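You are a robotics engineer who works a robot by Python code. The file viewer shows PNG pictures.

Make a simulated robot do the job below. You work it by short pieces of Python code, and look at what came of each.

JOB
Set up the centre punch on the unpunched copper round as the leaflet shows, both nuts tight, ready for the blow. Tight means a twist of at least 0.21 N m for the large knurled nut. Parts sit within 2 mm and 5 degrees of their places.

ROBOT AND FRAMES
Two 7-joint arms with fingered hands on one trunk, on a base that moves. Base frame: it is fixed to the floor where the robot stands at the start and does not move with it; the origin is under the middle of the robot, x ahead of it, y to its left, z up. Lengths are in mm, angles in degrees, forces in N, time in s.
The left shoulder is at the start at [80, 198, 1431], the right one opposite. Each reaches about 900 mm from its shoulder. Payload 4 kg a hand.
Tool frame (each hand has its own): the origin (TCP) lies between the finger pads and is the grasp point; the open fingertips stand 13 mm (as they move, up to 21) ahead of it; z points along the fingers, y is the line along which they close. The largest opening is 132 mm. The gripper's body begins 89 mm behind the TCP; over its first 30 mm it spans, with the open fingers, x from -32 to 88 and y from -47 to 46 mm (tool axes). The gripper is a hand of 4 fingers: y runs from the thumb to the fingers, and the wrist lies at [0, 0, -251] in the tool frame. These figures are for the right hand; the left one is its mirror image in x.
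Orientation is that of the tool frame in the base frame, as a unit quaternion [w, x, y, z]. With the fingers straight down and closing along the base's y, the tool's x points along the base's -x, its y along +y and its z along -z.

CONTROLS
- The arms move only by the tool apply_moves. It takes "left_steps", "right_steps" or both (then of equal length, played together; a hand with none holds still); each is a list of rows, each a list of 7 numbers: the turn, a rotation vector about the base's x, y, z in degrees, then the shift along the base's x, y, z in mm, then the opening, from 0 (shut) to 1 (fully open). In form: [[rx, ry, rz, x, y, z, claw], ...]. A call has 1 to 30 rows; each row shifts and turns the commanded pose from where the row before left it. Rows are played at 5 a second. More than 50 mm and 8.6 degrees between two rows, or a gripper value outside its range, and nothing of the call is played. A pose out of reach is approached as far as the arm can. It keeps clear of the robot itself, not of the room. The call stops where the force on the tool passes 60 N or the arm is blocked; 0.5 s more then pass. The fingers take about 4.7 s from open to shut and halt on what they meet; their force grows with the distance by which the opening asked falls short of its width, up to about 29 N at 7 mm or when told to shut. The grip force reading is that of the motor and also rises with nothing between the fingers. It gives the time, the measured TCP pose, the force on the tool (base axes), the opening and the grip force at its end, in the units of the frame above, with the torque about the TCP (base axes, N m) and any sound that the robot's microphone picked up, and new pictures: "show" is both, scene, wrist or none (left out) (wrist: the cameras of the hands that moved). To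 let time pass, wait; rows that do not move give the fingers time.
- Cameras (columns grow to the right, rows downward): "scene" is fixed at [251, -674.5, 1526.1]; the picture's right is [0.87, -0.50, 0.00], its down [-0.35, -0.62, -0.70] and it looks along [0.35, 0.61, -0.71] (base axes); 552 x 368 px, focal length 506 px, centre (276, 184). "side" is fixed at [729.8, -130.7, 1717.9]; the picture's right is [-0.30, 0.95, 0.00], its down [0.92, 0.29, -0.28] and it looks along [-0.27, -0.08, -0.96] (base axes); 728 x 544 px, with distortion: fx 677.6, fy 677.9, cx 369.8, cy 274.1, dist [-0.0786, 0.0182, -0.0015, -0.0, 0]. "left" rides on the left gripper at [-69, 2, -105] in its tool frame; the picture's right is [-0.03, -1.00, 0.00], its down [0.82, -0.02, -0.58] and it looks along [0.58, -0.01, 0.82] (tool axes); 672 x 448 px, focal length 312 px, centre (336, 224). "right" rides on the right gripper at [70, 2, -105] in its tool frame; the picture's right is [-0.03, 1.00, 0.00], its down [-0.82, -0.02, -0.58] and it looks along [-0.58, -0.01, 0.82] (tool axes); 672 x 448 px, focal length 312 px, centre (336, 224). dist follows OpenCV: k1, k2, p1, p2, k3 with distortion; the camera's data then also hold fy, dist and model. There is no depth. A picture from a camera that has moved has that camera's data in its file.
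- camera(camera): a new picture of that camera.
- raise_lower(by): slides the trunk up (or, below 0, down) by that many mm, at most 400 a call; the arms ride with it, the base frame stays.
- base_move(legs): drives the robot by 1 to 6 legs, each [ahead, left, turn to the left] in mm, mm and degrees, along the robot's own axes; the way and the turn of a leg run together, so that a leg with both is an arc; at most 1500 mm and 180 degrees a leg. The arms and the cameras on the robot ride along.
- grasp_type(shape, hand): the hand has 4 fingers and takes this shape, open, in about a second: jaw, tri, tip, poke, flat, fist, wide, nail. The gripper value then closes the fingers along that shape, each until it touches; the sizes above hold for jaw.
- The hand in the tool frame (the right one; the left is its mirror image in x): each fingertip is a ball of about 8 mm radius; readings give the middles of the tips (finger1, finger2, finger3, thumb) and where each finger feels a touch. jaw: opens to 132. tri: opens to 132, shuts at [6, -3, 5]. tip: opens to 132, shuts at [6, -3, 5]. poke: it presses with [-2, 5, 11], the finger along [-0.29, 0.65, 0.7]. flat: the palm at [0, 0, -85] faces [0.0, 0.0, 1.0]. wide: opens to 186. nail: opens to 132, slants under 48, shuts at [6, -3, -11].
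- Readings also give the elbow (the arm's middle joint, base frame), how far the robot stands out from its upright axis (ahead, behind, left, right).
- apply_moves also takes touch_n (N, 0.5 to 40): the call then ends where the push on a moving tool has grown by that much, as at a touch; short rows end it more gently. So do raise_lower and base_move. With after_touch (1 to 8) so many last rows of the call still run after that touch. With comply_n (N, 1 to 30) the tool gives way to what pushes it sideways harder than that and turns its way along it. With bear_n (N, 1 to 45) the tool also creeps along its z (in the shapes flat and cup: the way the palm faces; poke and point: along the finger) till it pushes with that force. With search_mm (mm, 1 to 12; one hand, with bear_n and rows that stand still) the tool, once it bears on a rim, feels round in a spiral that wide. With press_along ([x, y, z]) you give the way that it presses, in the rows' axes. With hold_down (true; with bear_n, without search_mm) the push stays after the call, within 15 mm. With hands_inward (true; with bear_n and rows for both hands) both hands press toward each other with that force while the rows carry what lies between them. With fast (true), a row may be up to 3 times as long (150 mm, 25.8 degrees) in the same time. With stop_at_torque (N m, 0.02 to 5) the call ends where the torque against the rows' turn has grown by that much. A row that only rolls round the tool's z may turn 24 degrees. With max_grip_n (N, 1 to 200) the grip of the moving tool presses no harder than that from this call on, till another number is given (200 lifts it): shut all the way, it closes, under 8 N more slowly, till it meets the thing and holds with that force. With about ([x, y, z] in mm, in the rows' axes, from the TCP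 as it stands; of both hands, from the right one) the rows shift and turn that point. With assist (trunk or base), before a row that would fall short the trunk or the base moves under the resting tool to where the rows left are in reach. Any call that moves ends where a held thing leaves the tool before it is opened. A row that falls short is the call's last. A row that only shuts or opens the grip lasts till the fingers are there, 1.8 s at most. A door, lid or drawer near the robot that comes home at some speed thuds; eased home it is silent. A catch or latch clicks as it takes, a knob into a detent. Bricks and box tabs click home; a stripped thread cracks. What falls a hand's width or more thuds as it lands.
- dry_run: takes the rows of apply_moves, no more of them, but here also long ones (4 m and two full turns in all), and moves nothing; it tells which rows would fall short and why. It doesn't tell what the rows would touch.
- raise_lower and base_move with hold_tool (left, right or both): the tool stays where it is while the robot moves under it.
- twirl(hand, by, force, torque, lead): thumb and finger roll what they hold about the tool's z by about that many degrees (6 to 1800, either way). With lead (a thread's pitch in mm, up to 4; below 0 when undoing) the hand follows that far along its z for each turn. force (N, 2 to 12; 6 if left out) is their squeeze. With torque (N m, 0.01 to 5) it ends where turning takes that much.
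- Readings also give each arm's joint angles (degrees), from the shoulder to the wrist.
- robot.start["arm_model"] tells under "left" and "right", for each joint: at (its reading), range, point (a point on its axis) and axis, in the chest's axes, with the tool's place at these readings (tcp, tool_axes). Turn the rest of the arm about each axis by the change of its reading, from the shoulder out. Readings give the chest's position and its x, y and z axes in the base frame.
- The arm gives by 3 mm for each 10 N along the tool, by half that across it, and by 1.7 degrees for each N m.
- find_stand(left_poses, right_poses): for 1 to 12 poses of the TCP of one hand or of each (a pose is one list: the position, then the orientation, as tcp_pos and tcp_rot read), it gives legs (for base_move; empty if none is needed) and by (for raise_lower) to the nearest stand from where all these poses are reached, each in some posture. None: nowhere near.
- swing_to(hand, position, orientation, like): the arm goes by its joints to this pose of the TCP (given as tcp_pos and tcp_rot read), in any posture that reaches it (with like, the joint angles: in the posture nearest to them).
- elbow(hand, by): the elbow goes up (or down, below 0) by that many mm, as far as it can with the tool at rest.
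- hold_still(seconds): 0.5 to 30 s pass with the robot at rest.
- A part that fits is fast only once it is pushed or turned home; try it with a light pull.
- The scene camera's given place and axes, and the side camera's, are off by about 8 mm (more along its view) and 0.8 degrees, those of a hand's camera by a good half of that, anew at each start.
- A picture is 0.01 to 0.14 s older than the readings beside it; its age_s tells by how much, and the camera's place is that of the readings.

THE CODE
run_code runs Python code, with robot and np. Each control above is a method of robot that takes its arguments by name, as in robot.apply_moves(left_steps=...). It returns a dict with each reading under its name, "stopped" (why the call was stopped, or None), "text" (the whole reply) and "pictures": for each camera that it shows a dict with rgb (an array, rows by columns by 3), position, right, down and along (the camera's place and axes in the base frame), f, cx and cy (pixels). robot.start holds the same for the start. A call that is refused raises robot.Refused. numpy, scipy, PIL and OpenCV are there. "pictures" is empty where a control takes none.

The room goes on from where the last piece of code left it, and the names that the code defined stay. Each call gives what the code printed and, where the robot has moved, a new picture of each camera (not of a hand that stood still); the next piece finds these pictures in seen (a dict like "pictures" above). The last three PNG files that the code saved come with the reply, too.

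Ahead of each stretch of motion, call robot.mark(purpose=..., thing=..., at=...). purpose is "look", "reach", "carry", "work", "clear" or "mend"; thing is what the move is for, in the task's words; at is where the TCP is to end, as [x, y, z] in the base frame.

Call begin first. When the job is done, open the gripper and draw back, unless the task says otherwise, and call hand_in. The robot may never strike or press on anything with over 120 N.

Request:
begin()

```text
The code runs in /workdir/runs/start0.
clock: 0.0
left_tcp_pos: [388.5, 20.8, 1010.1]
left_tcp_rot: [0.0, 0.0, 1.0, 0.0]
left_ft_force: [-0.5, 0.6, -0.2]
left_torque: [0.0, 0.0, -0.02]
left_gripper_width: 131.9
left_grasp_force: 0.1
left_shape: jaw
left_fingertips: [[-17.8, 73.3, 4.8], [17.8, 73.8, 5.7], [18.0, -73.9, 5.1], [-18.3, -74.4, 5.8]]
left_joint angles: [-29.8, -28.3, 69.4, 71.3, 120.4, 147.3, -119.8]
left_elbow: [131.0, 169.4, 1178.3]
right_tcp_pos: [330.3, -318.6, 964.4]
right_tcp_rot: [0.0, 0.0, 1.0, 0.001]
right_ft_force: [-1.2, 0.5, 0.4]
right_torque: [0.0, -0.01, 0.0]
right_gripper_width: 131.9
right_grasp_force: 0.0
right_shape: jaw
right_fingertips: [[18.3, 73.9, 6.0], [-18.3, 74.0, 5.0], [-17.3, -73.7, 5.7], [18.6, -73.9, 4.7]]
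right_joint angles: [25.7, -43.2, 62.8, 87.5, 51.3, -136.4, -64.4]
right_elbow: [57.6, -183.2, 1163.8]
trunk travel left (down, up): [-840.0, 0.0]
robot x, y, heading: [1.3, -1.0, -0.2]
stands out: [483.0, 275.0, 315.0, 401.0]
chest position: [2.0, -1.9, 1430.4]
chest axes: [[1.0, 0.0, -0.001], [0.0, 1.0, 0.0005], [0.001, -0.0005, 1.0]]
at 0 s; pictures: scene, right, left, side
```

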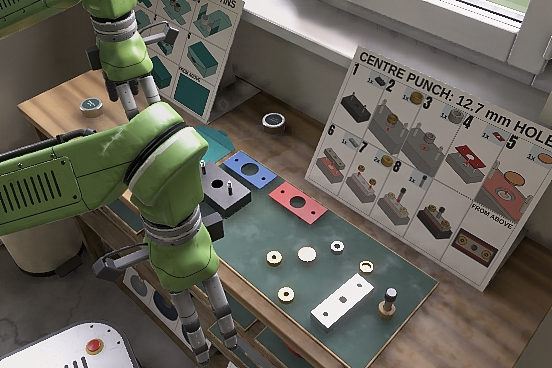

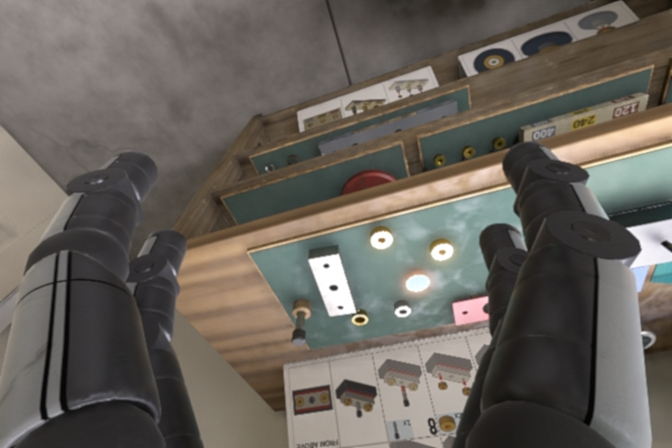

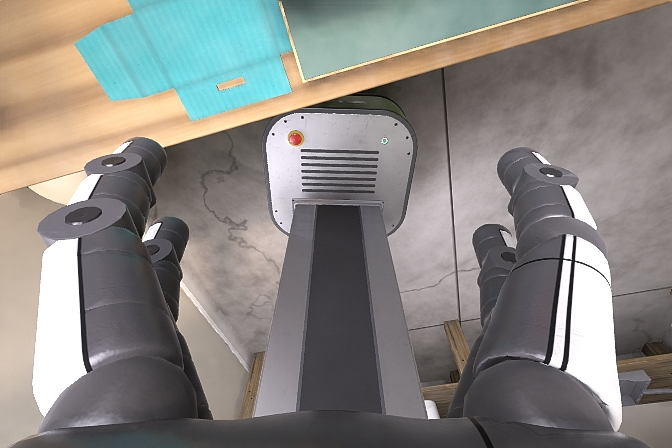

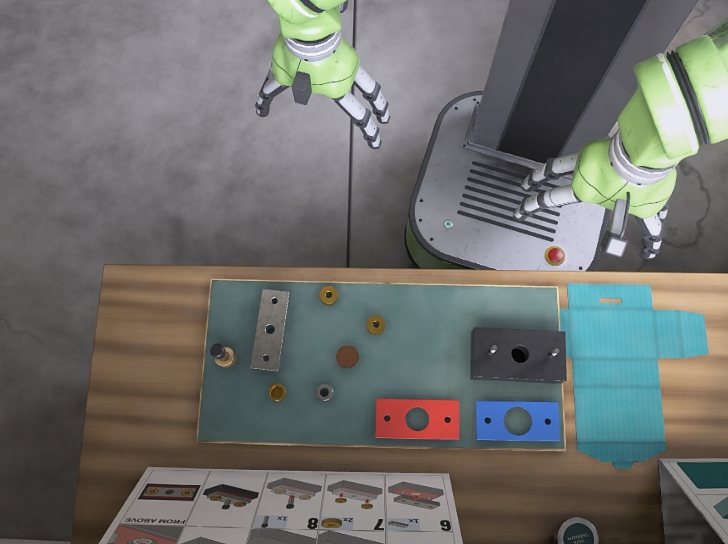

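```python
from PIL import Image
import cv2
print(robot.start.keys())
P=robot.start['pictures']
for k,v in P.items():
    print(k,{a:(b if a!='rgb' else b.shape) for a,b in v.items()})
def crop(p,box,s,name):
    im=Image.fromarray(p['rgb'] if isinstance(p,dict) else p).crop(box)
    im=im.resize((int(im.width*s),int(im.height*s)),Image.LANCZOS); im.save(name)
crop(P['scene'],(295,35,552,300),5,'a.png')
crop(P['side'],(190,265,580,465),4,'b.png')
crop(P['right'],(260,200,520,448),5,'c.png')
print(robot.start['arm_model'])
```

```text
dict_keys(['stopped', 'text', 'clock', 'left_tcp_pos', 'left_tcp_rot', 'left_ft_force', 'left_torque', 'left_gripper_width', 'left_grasp_force', 'left_shape', 'left_fingertips', 'left_joint angles', 'left_elbow', 'right_tcp_pos', 'right_tcp_rot', 'right_ft_force', 'right_torque', 'right_gripper_width', 'right_grasp_force', 'right_shape', 'right_fingertips', 'right_joint angles', 'right_elbow', 'trunk travel left (down, up)', 'robot x, y, heading', 'stands out', 'chest position', 'chest axes', 'pictures', 'arm_model'])
scene {'position': array([ 251. , -674.5, 1526.1]), 'right': array([ 0.8677, -0.4971,  0.    ]), 'down': array([-0.3544, -0.6186, -0.7012]), 'along': array([ 0.3486,  0.6084, -0.713 ]), 'f': 505.5, 'cx': 276.0, 'cy': 184.0, 'age_s': 0.068, 'rgb': (368, 552, 3)}
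right {'position': array([ 261.9, -317.5, 1069.7]), 'right': array([ 2.470e-02,  9.997e-01, -6.000e-04]), 'down': array([ 0.8163, -0.0198,  0.5772]), 'along': array([ 0.577 , -0.0147, -0.8166]), 'f': 311.8, 'cx': 336.0, 'cy': 224.0, 'age_s': 0.044, 'rgb': (448, 672, 3)}
left {'position': array([ 457.9,   23.4, 1116.4]), 'right': array([ 2.520e-02, -9.997e-01, -3.000e-04]), 'down': array([-0.8153, -0.0208,  0.5785]), 'along': array([-0.5783, -0.0143, -0.8156]), 'f': 311.8, 'cx': 336.0, 'cy': 224.0, 'age_s': 0.038, 'rgb': (448, 672, 3)}
side {'position': array([ 729.8, -130.7, 1717.9]), 'right': array([-0.2974,  0.9547,  0.    ]), 'down': array([ 0.9152,  0.2851, -0.2849]), 'along': array([-0.272 , -0.0847, -0.9586]), 'f': 677.6, 'cx': 369.8, 'cy': 274.1, 'fy': 677.9, 'dist': array([-0.0786,  0.0182, -0.0015, -0.    ,  0.    ]), 'model': 'radial', 'age_s': 0.112, 'rgb': (544, 728, 3)}
{'left': {'at': [-29.8, -28.28, 69.37, 71.32, 120.37, 147.33, -119.82], 'range': [[-107.0, 107.0], [-66.0, 124.0], [-26.0, 95.0], [2.0, 147.0], [-164.0, 164.0], [-164.0, 164.0], [-172.0, 172.0]], 'point': [[78.4, 198.3, 100.2], [78.5, 198.3, 0.1], [9.6, 237.7, -147.9], [129.1, 169.3, -250.6], [219.3, 117.6, -246.6], [385.7, 22.4, -167.3], [385.8, 22.3, -237.3]], 'axis': [[-0.001, 0.0005, 1.0], [-0.4969, -0.8678, -0.0001], [-0.4969, -0.8678, -0.0001], [-0.4969, -0.8678, -0.0001], [-0.8019, 0.4592, -0.3823], [-0.4313, 0.7515, 0.4992], [-0.0012, 0.0007, 1.0]], 'slides': [False, False, False, False, False, False, False], 'tcp': [386.0, 22.2, -418.6], 'tool_axes': [[-1.0, -0.0001, -0.0012], [-0.0001, 1.0, -0.0007], [0.0012, -0.0007, -1.0]]}, 'right': {'at': [25.7, -43.24, 62.77, 87.53, 51.33, -136.4, -64.36], 'range': [[-107.0, 107.0], [-66.0, 124.0], [-26.0, 95.0], [2.0, 147.0], [-164.0, 164.0],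 [-164.0, 164.0], [-172.0, 172.0]], 'point': [[78.4, -196.8, 100.4], [78.5, -196.8, 0.3], [-25.0, -147.0, -122.2], [56.3, -186.1, -268.3], [150.0, -231.2, -274.0], [328.6, -317.2, -212.8], [328.7, -317.2, -282.8]], 'axis': [[0.001, -0.0005, -1.0], [-0.4336, -0.9011, 0.0], [-0.4336, -0.9011, 0.0], [-0.4336, -0.9011, 0.0], [0.8611, -0.4144, 0.2946], [0.3756, -0.7812, -0.4987], [0.0015, -0.0012, -1.0]], 'slides': [False, False, False, False, False, False, False], 'tcp': [329.0, -317.5, -464.2], 'tool_axes': [[-1.0, -0.0002, -0.0015], [-0.0002, 1.0, -0.0012], [0.0015, -0.0012, -1.0]]}}
at 0 s; pictures: a.png, b.png, c.png
```

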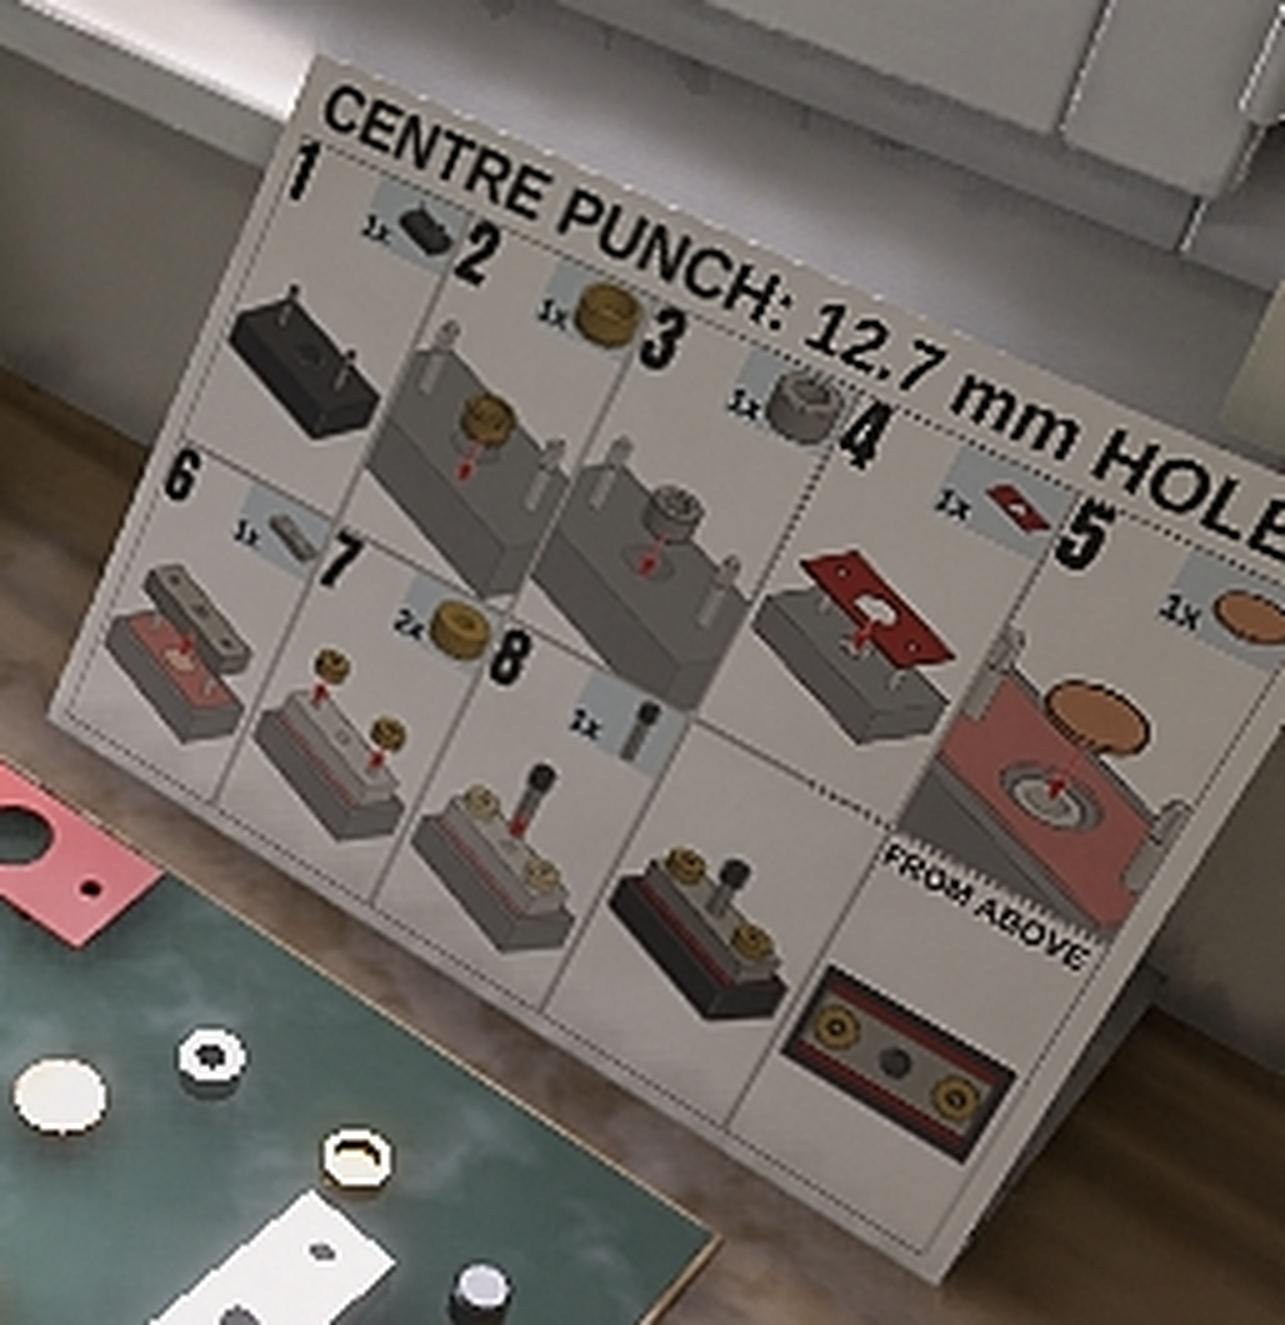

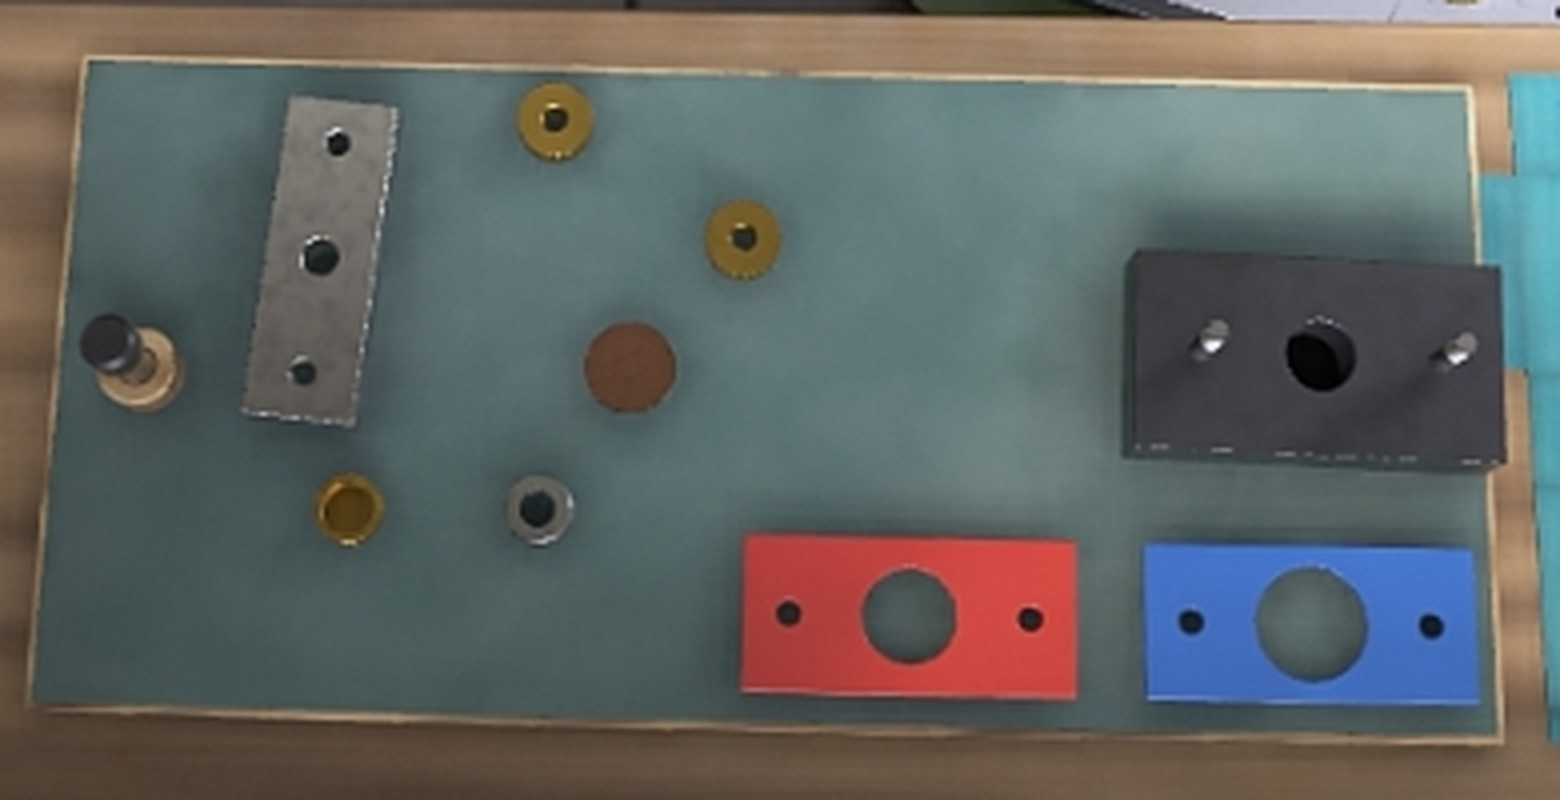

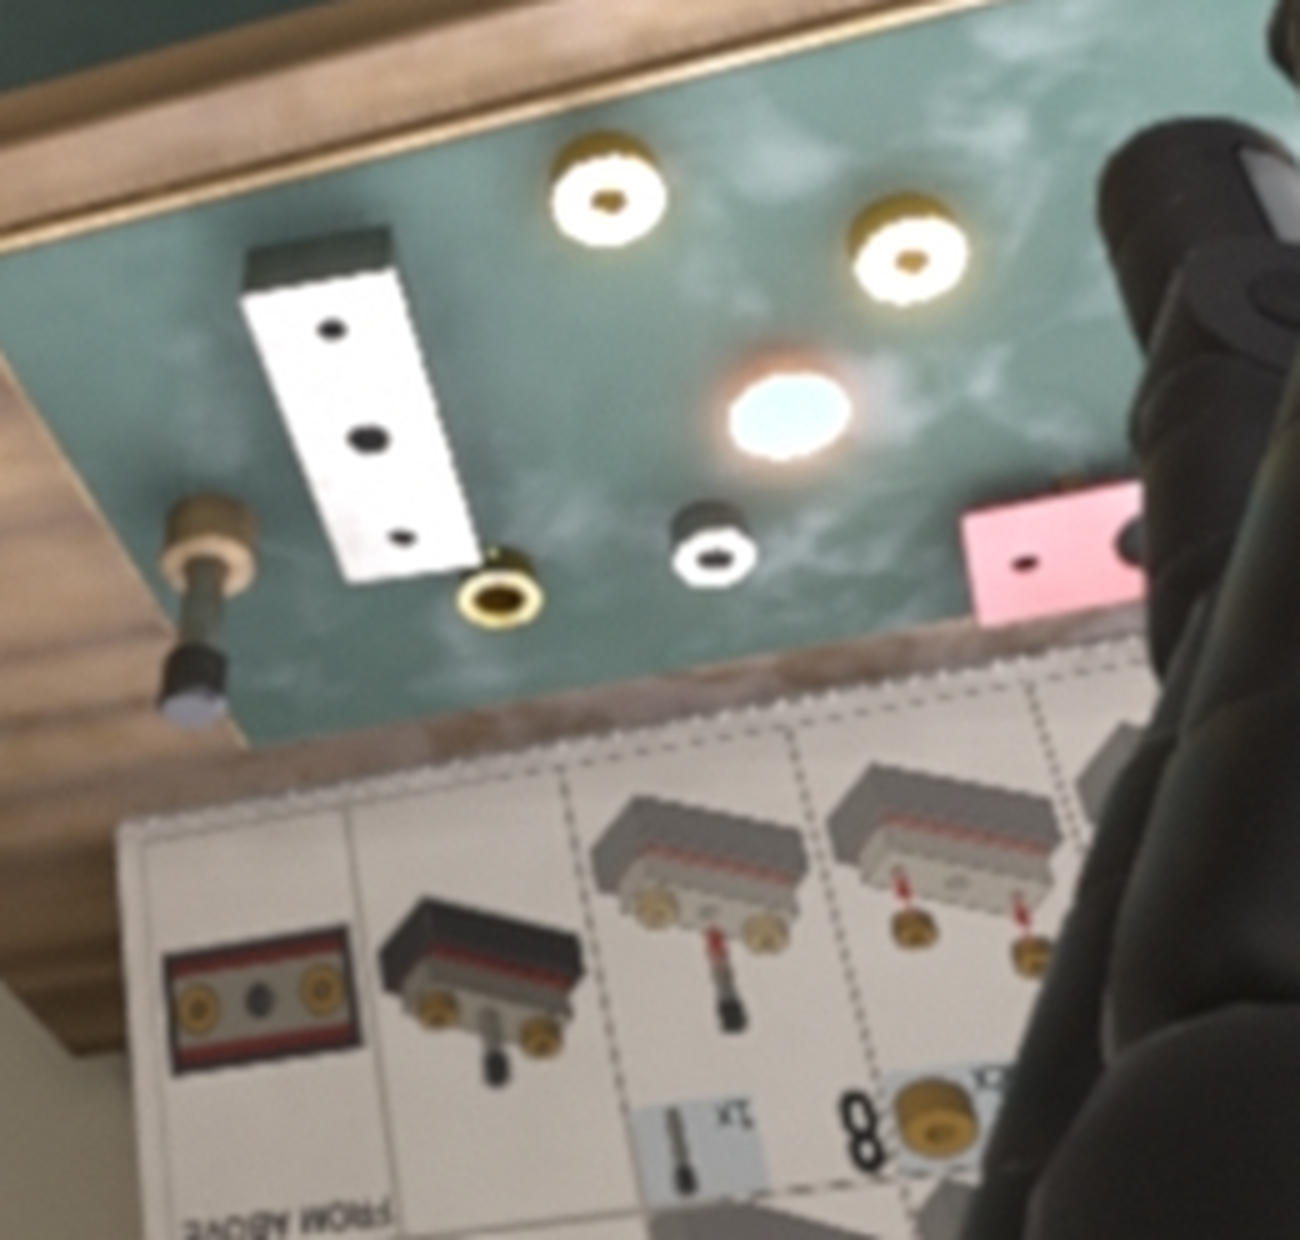

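```python
r=robot.camera(camera='scene'); print(r.keys()); print(r['text'])
def avg(cam,n=8):
    acc=0
    for i in range(n):
        p=robot.camera(camera=cam)['pictures'][cam]
        acc=acc+p['rgb'].astype(float)
    p=dict(p); p['f64']=acc/n; p['rgb']=np.clip(acc/n+0.5,0,255).astype(np.uint8)
    return p
S0=avg('scene'); D0=avg('side'); R0=avg('right'); L0=avg('left')
crop(S0,(365,75,470,175),12,'a.png')
crop(D0,(100,460,470,544),4,'b.png')
crop(S0,(190,140,410,340),7,'c.png')
print(robot.camera(camera='scene')['text'])
```

```text
dict_keys(['stopped', 'text', 'taken', 'pictures'])
taken
taken
at 0 s; pictures: a.png, b.png, c.png
```

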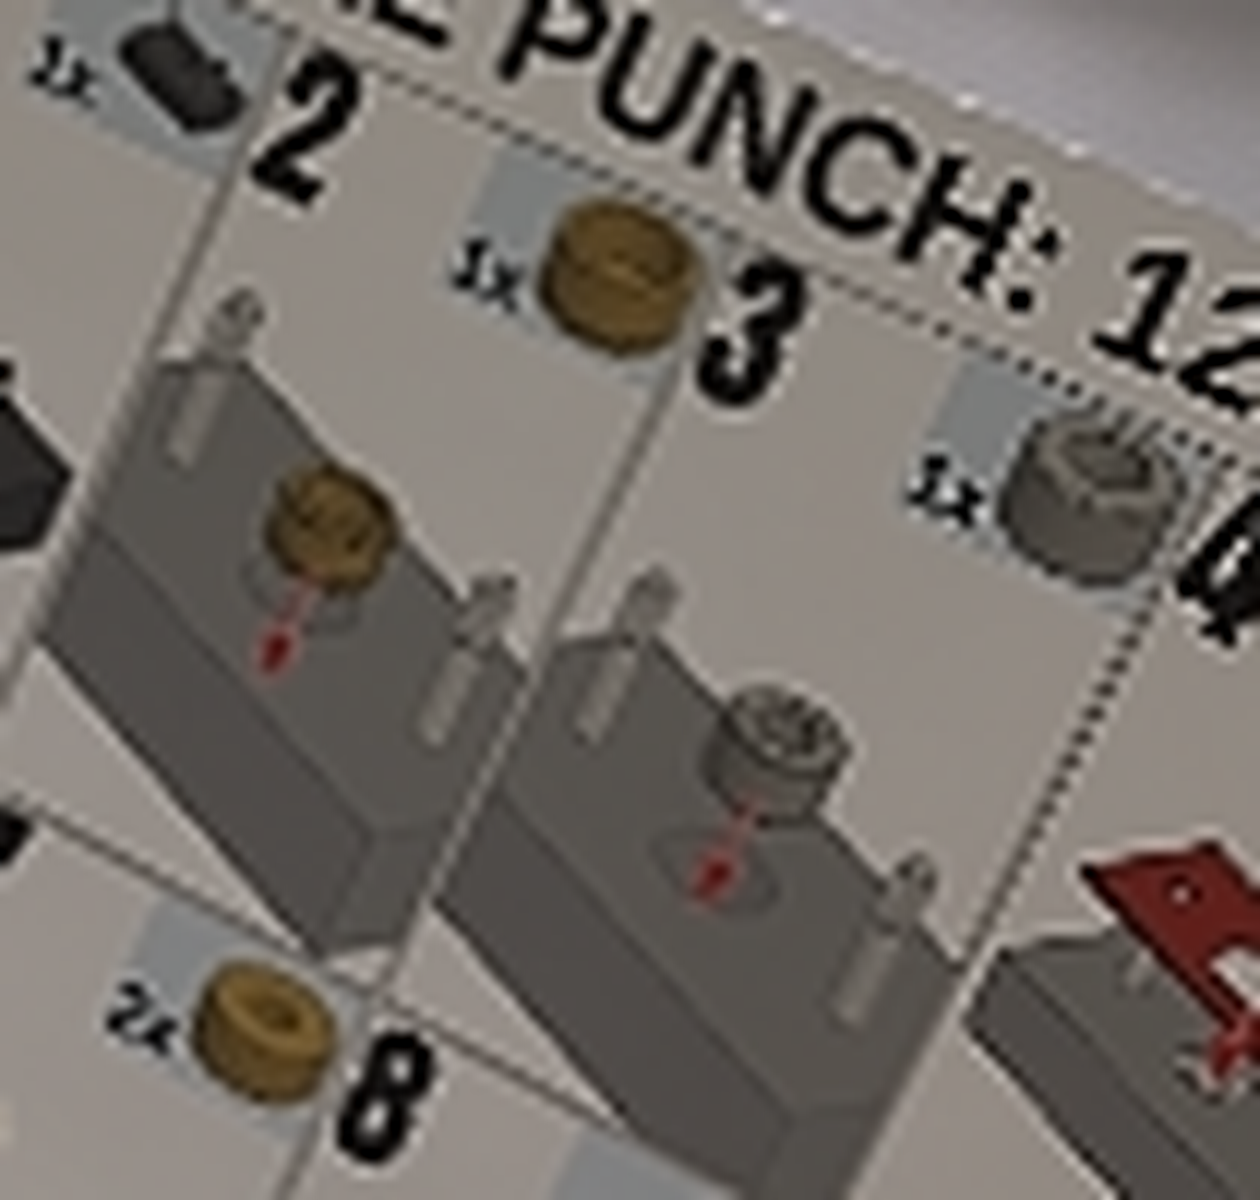

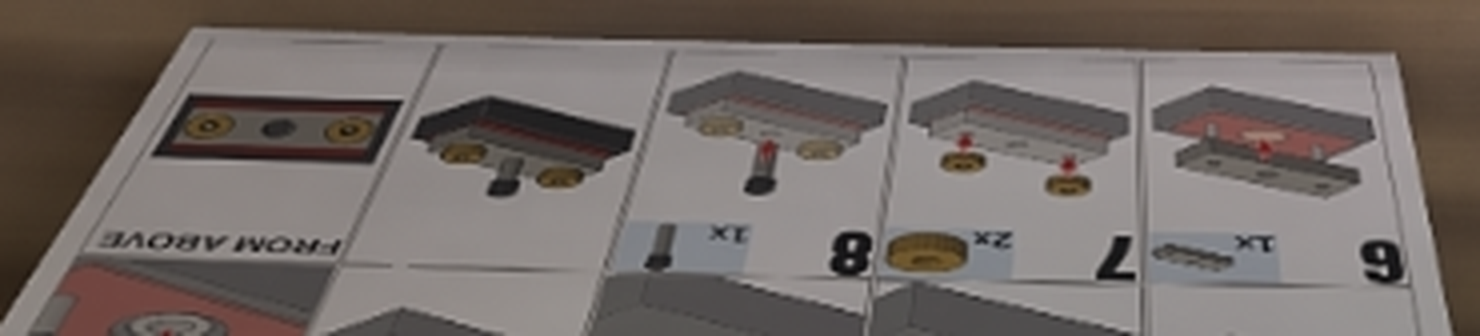

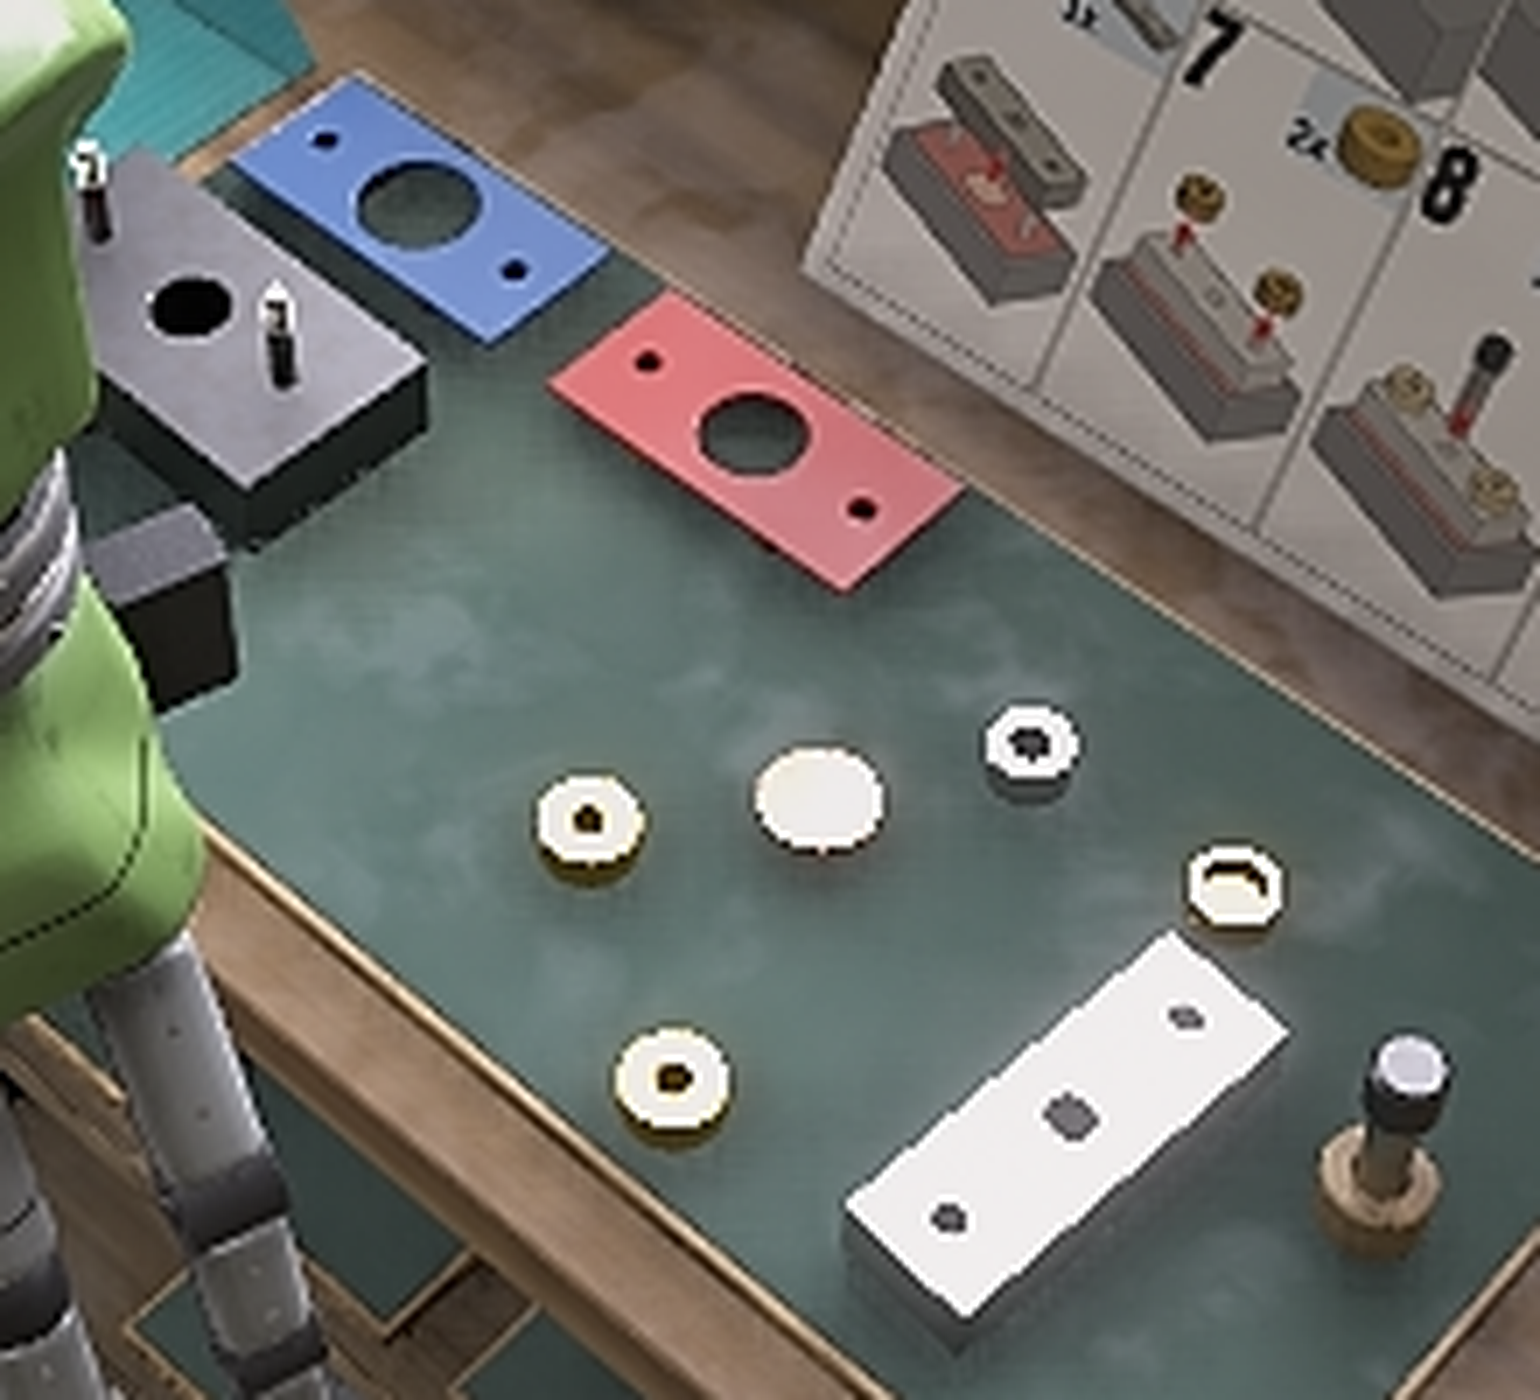

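```python
from scipy.optimize import least_squares
from scipy.spatial.transform import Rotation as Rot
def camR(p): 
    M=np.array([p['right'],p['down'],p['along']],float)
    U,_,Vt=np.linalg.svd(M); return U@Vt
def proj(p,X,d=None):
    X=np.atleast_2d(np.array(X,float)); R=camR(p); c=np.array(p['position'],float)
    Y=(X-c)@R.T
    if d is not None: Y=Rot.from_rotvec(np.radians(d[3:6])).apply(Y-d[:3])
    x=Y[:,0]/Y[:,2]; y=Y[:,1]/Y[:,2]
    if 'dist' in p:
        k1,k2,p1,p2,k3=p['dist']; r2=x*x+y*y; g=1+k1*r2+k2*r2*r2+k3*r2**3
        x,y=x*g+2*p1*x*y+p2*(r2+2*x*x), y*g+p1*(r2+2*y*y)+2*p2*x*y
    return np.stack([p['f']*x+p['cx'],p.get('fy',p['f'])*y+p['cy']],1)
def ray(p,uv,d=None):
    uv=np.atleast_2d(np.array(uv,float))
    K=np.array([[p['f'],0,p['cx']],[0,p.get('fy',p['f']),p['cy']],[0,0,1]])
    xy=cv2.undistortPoints(uv.reshape(-1,1,2),K,np.array(p.get('dist',np.zeros(5)),float)).reshape(-1,2)
    v=np.c_[xy,np.ones(len(xy))]; o=np.zeros(3)
    if d is not None: v=Rot.from_rotvec(np.radians(d[3:6])).inv().apply(v); o=np.array(d[:3])
    R=camR(p); v=v@R
    return np.array(p['position'])+o@R, v/np.linalg.norm(v,axis=1,keepdims=True)
def onz(p,uv,z,d=None):
    o,v=ray(p,uv,d); return o+v*((z-o[2])/v[:,2])[:,None]
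sd=dict(nutA=(555,119),nutB=(743,238),cop=(630,367),cup=(350,509),die=(538,509),b1=(338,142),b2=(320,257),b3=(302,372),punch=(108,340),r1=(789,613),r2=(909,615),r3=(1030,619),u1=(1191,622),u2=(1311,624),u3=(1431,627),bore=(1320,355),s1=(1215,335),s2=(1462,347),rc1=(745,535),rc2=(1077,541),rc3=(1077,698),rc4=(741,691),k1=(1138,250),k4=(1135,447),bc1=(290,97),bc2=(394,106),bc3=(352,420),bc4=(243,409))
sc=dict(nutA=(673,1078),nutB=(589,819),cop=(820,798),cup=(1235,885),die=(1031,742),b1=(949,1219),b2=(1071,1117),b3=(1186,1018),punch=(1410,1067),r1=(862,509),r2=(754,434),r3=(648,361),u1=(514,270),u2=(419,204),u3=(325,139),bore=(191,306),s1=(278,290),s2=(88,150),rc1=(845,593),rc2=(547,384),rc3=(672,290),rc4=(965,487),k1=(247,487),k4=(426,362),bc1=(965,1320),bc2=(843,1209),bc3=(1172,930),bc4=(1291,1032))
rt=dict(nutA=(609,200),nutB=(911,260),cop=(789,415),cup=(500,598),die=(714,557),b1=(332,329),b2=(368,438),b3=(402,537),punch=(192,705),r1=(1024,563),rc1=(962,517),bc1=(242,298),bc2=(394,268),bc4=(349,583))
obs={'side':{k:np.array(v)/4+[190,265] for k,v in sd.items()},'scene':{k:np.array(v)/7+[190,140] for k,v in sc.items()},'right':{k:np.array(v)/5+[260,200] for k,v in rt.items()}}
cams={'side':D0,'scene':S0,'right':R0}
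names=list(sd)
def res(x):
    X=x[18:].reshape(-1,3); out=[]
    for i,c in enumerate(cams):
        d=x[6*i:6*i+6]; s=0.55 if c=='right' else 1
        out+=list(d/(s*np.array([4,4,7,.5,.5,.5])))
        for k,uv in obs[c].items(): out+=list((proj(cams[c],X[names.index(k)],d)[0]-uv)/0.4)
    return np.array(out)
x0=np.r_[np.zeros(18),np.concatenate([onz(D0,obs['side'][k],780)[0] for k in names])]
s=least_squares(res,x0); np.set_printoptions(precision=2,suppress=True,linewidth=150)
print(s.cost,s.x[:18].reshape(3,6))
X0=dict(zip(names,s.x[18:].reshape(-1,3)))
for k in names: print(k,X0[k])
dD,dS,dR=s.x[:18].reshape(3,6)
```

```text
10.23089736016748 [[ 0.63 -1.06 -2.36  0.02  0.17  0.15]
 [ 0.99  0.17  2.55  0.07 -0.1  -0.5 ]
 [-0.08 -0.09  0.18  0.02  0.    0.02]]
nutA [ 506.34 -265.89  760.76]
nutB [ 528.06 -186.71  760.69]
cop [ 584.96 -211.09  759.95]
cup [ 662.96 -290.01  760.28]
die [ 642.95 -226.29  762.16]
b1 [ 540.24 -336.97  769.66]
b2 [ 581.98 -328.8   768.86]
b3 [ 623.09 -320.42  769.27]
punch [ 637.89 -378.4   813.7 ]
r1 [ 650.73 -131.37  759.82]
r2 [639.03 -91.33 760.38]
r3 [627.67 -50.48 760.31]
u1 [612.03   3.64 760.05]
u2 [600.44  44.   760.35]
u3 [588.97  84.78 760.63]
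bore [512.22  20.1  781.71]
s1 [524.11 -21.13 817.77]
s2 [502.74  60.58 815.97]
rc1 [ 629.57 -154.22  759.45]
rc2 [596.87 -42.22 759.6 ]
rc3 [649.05 -27.6  759.69]
rc4 [ 681.22 -139.36  759.52]
k1 [494.94 -50.99 780.67]
k4 [562.19 -33.35 779.43]
bc1 [ 529.42 -359.81  768.67]
bc2 [ 520.83 -321.25  768.44]
bc3 [ 634.35 -297.93  771.26]
bc4 [ 642.35 -336.41  769.89]
at 0 s; pictures: none, as the robot has not moved
```

```python
Q0=Rot.from_quat([0,1,0,0])
def Ryaw(psi): return Rot.from_euler('z',psi,degrees=True)*Q0
def wq(R): q=R.as_quat(); return [float(q[3]),float(q[0]),float(q[1]),float(q[2])]
def fq(q): return Rot.from_quat([q[1],q[2],q[3],q[0]])
def tri(lst):
    A=np.zeros((3,3));b=np.zeros(3)
    for p,uv,d in lst:
        o,v=ray(p,uv,d);v=v[0];M=np.eye(3)-np.outer(v,v);A+=M;b+=M@o
    return np.linalg.solve(A,b)
print('mat corner',tri([(D0,(197.3,442),dD),(S0,(437.5,283),dS),(R0,(310,350),dR)]))
print('mat corner',tri([(D0,(211,279.5),dD),(R0,(248.5,250.5),dR)]))
print('leaflet foot',tri([(D0,(148,467),dD),(S0,(483,292),dS),(R0,(283.5,364.5),dR)]),tri([(D0,(449,473.5),dD),(S0,(304.5,178.5),dS)]))
print('table edge',onz(D0,[(104,265),(700,273)],747,dD))
print('box',onz(D0,[(568,284),(707,312),(665,460)],748,dD))
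poses=[[663,-290,762]+wq(Ryaw(15)),[663,-290,860]+wq(Ryaw(15)),[643,-226,762]+wq(Ryaw(-40)),[639,-91,762]+wq(Ryaw(-75)),[585,-211,762]+wq(Ryaw(-75)),[582,-329,765]+wq(Ryaw(11)),[506,-266,762]+wq(Ryaw(-75)),[638,-378,810]+wq(Ryaw(-30)),[638,-378,900]+wq(Ryaw(-30)),[512,20,795]+wq(Ryaw(-75)),[502,60,820]+wq(Ryaw(-75)),[512,20,920]+wq(Ryaw(-75))]
print(robot.find_stand(right_poses=poses)['text'])
crop(R0,(380,225,500,335),10,'a.png'); crop(D0,(200,280,400,410),7,'b.png'); crop(D0,(240,0,400,160),7,'c.png')
```

```text
mat corner [ 761.6  -376.43  746.22]
mat corner [ 533.46 -444.27  744.09]
leaflet foot [ 817.33 -431.18  742.37] [696.89 -27.02 743.73]
table edge [[ 562.22 -609.72  747.  ]
 [ 301.86  261.08  747.  ]]
box [[380.26  69.32 748.  ]
 [359.76 281.37 748.  ]
 [590.79 260.63 748.  ]]
legs: [[75.0, -75.0, 0.0], [0.0, 0.0, 30.0]]
by: -100.0
at 0 s; pictures: scene, side, a.png, b.png, c.png
```

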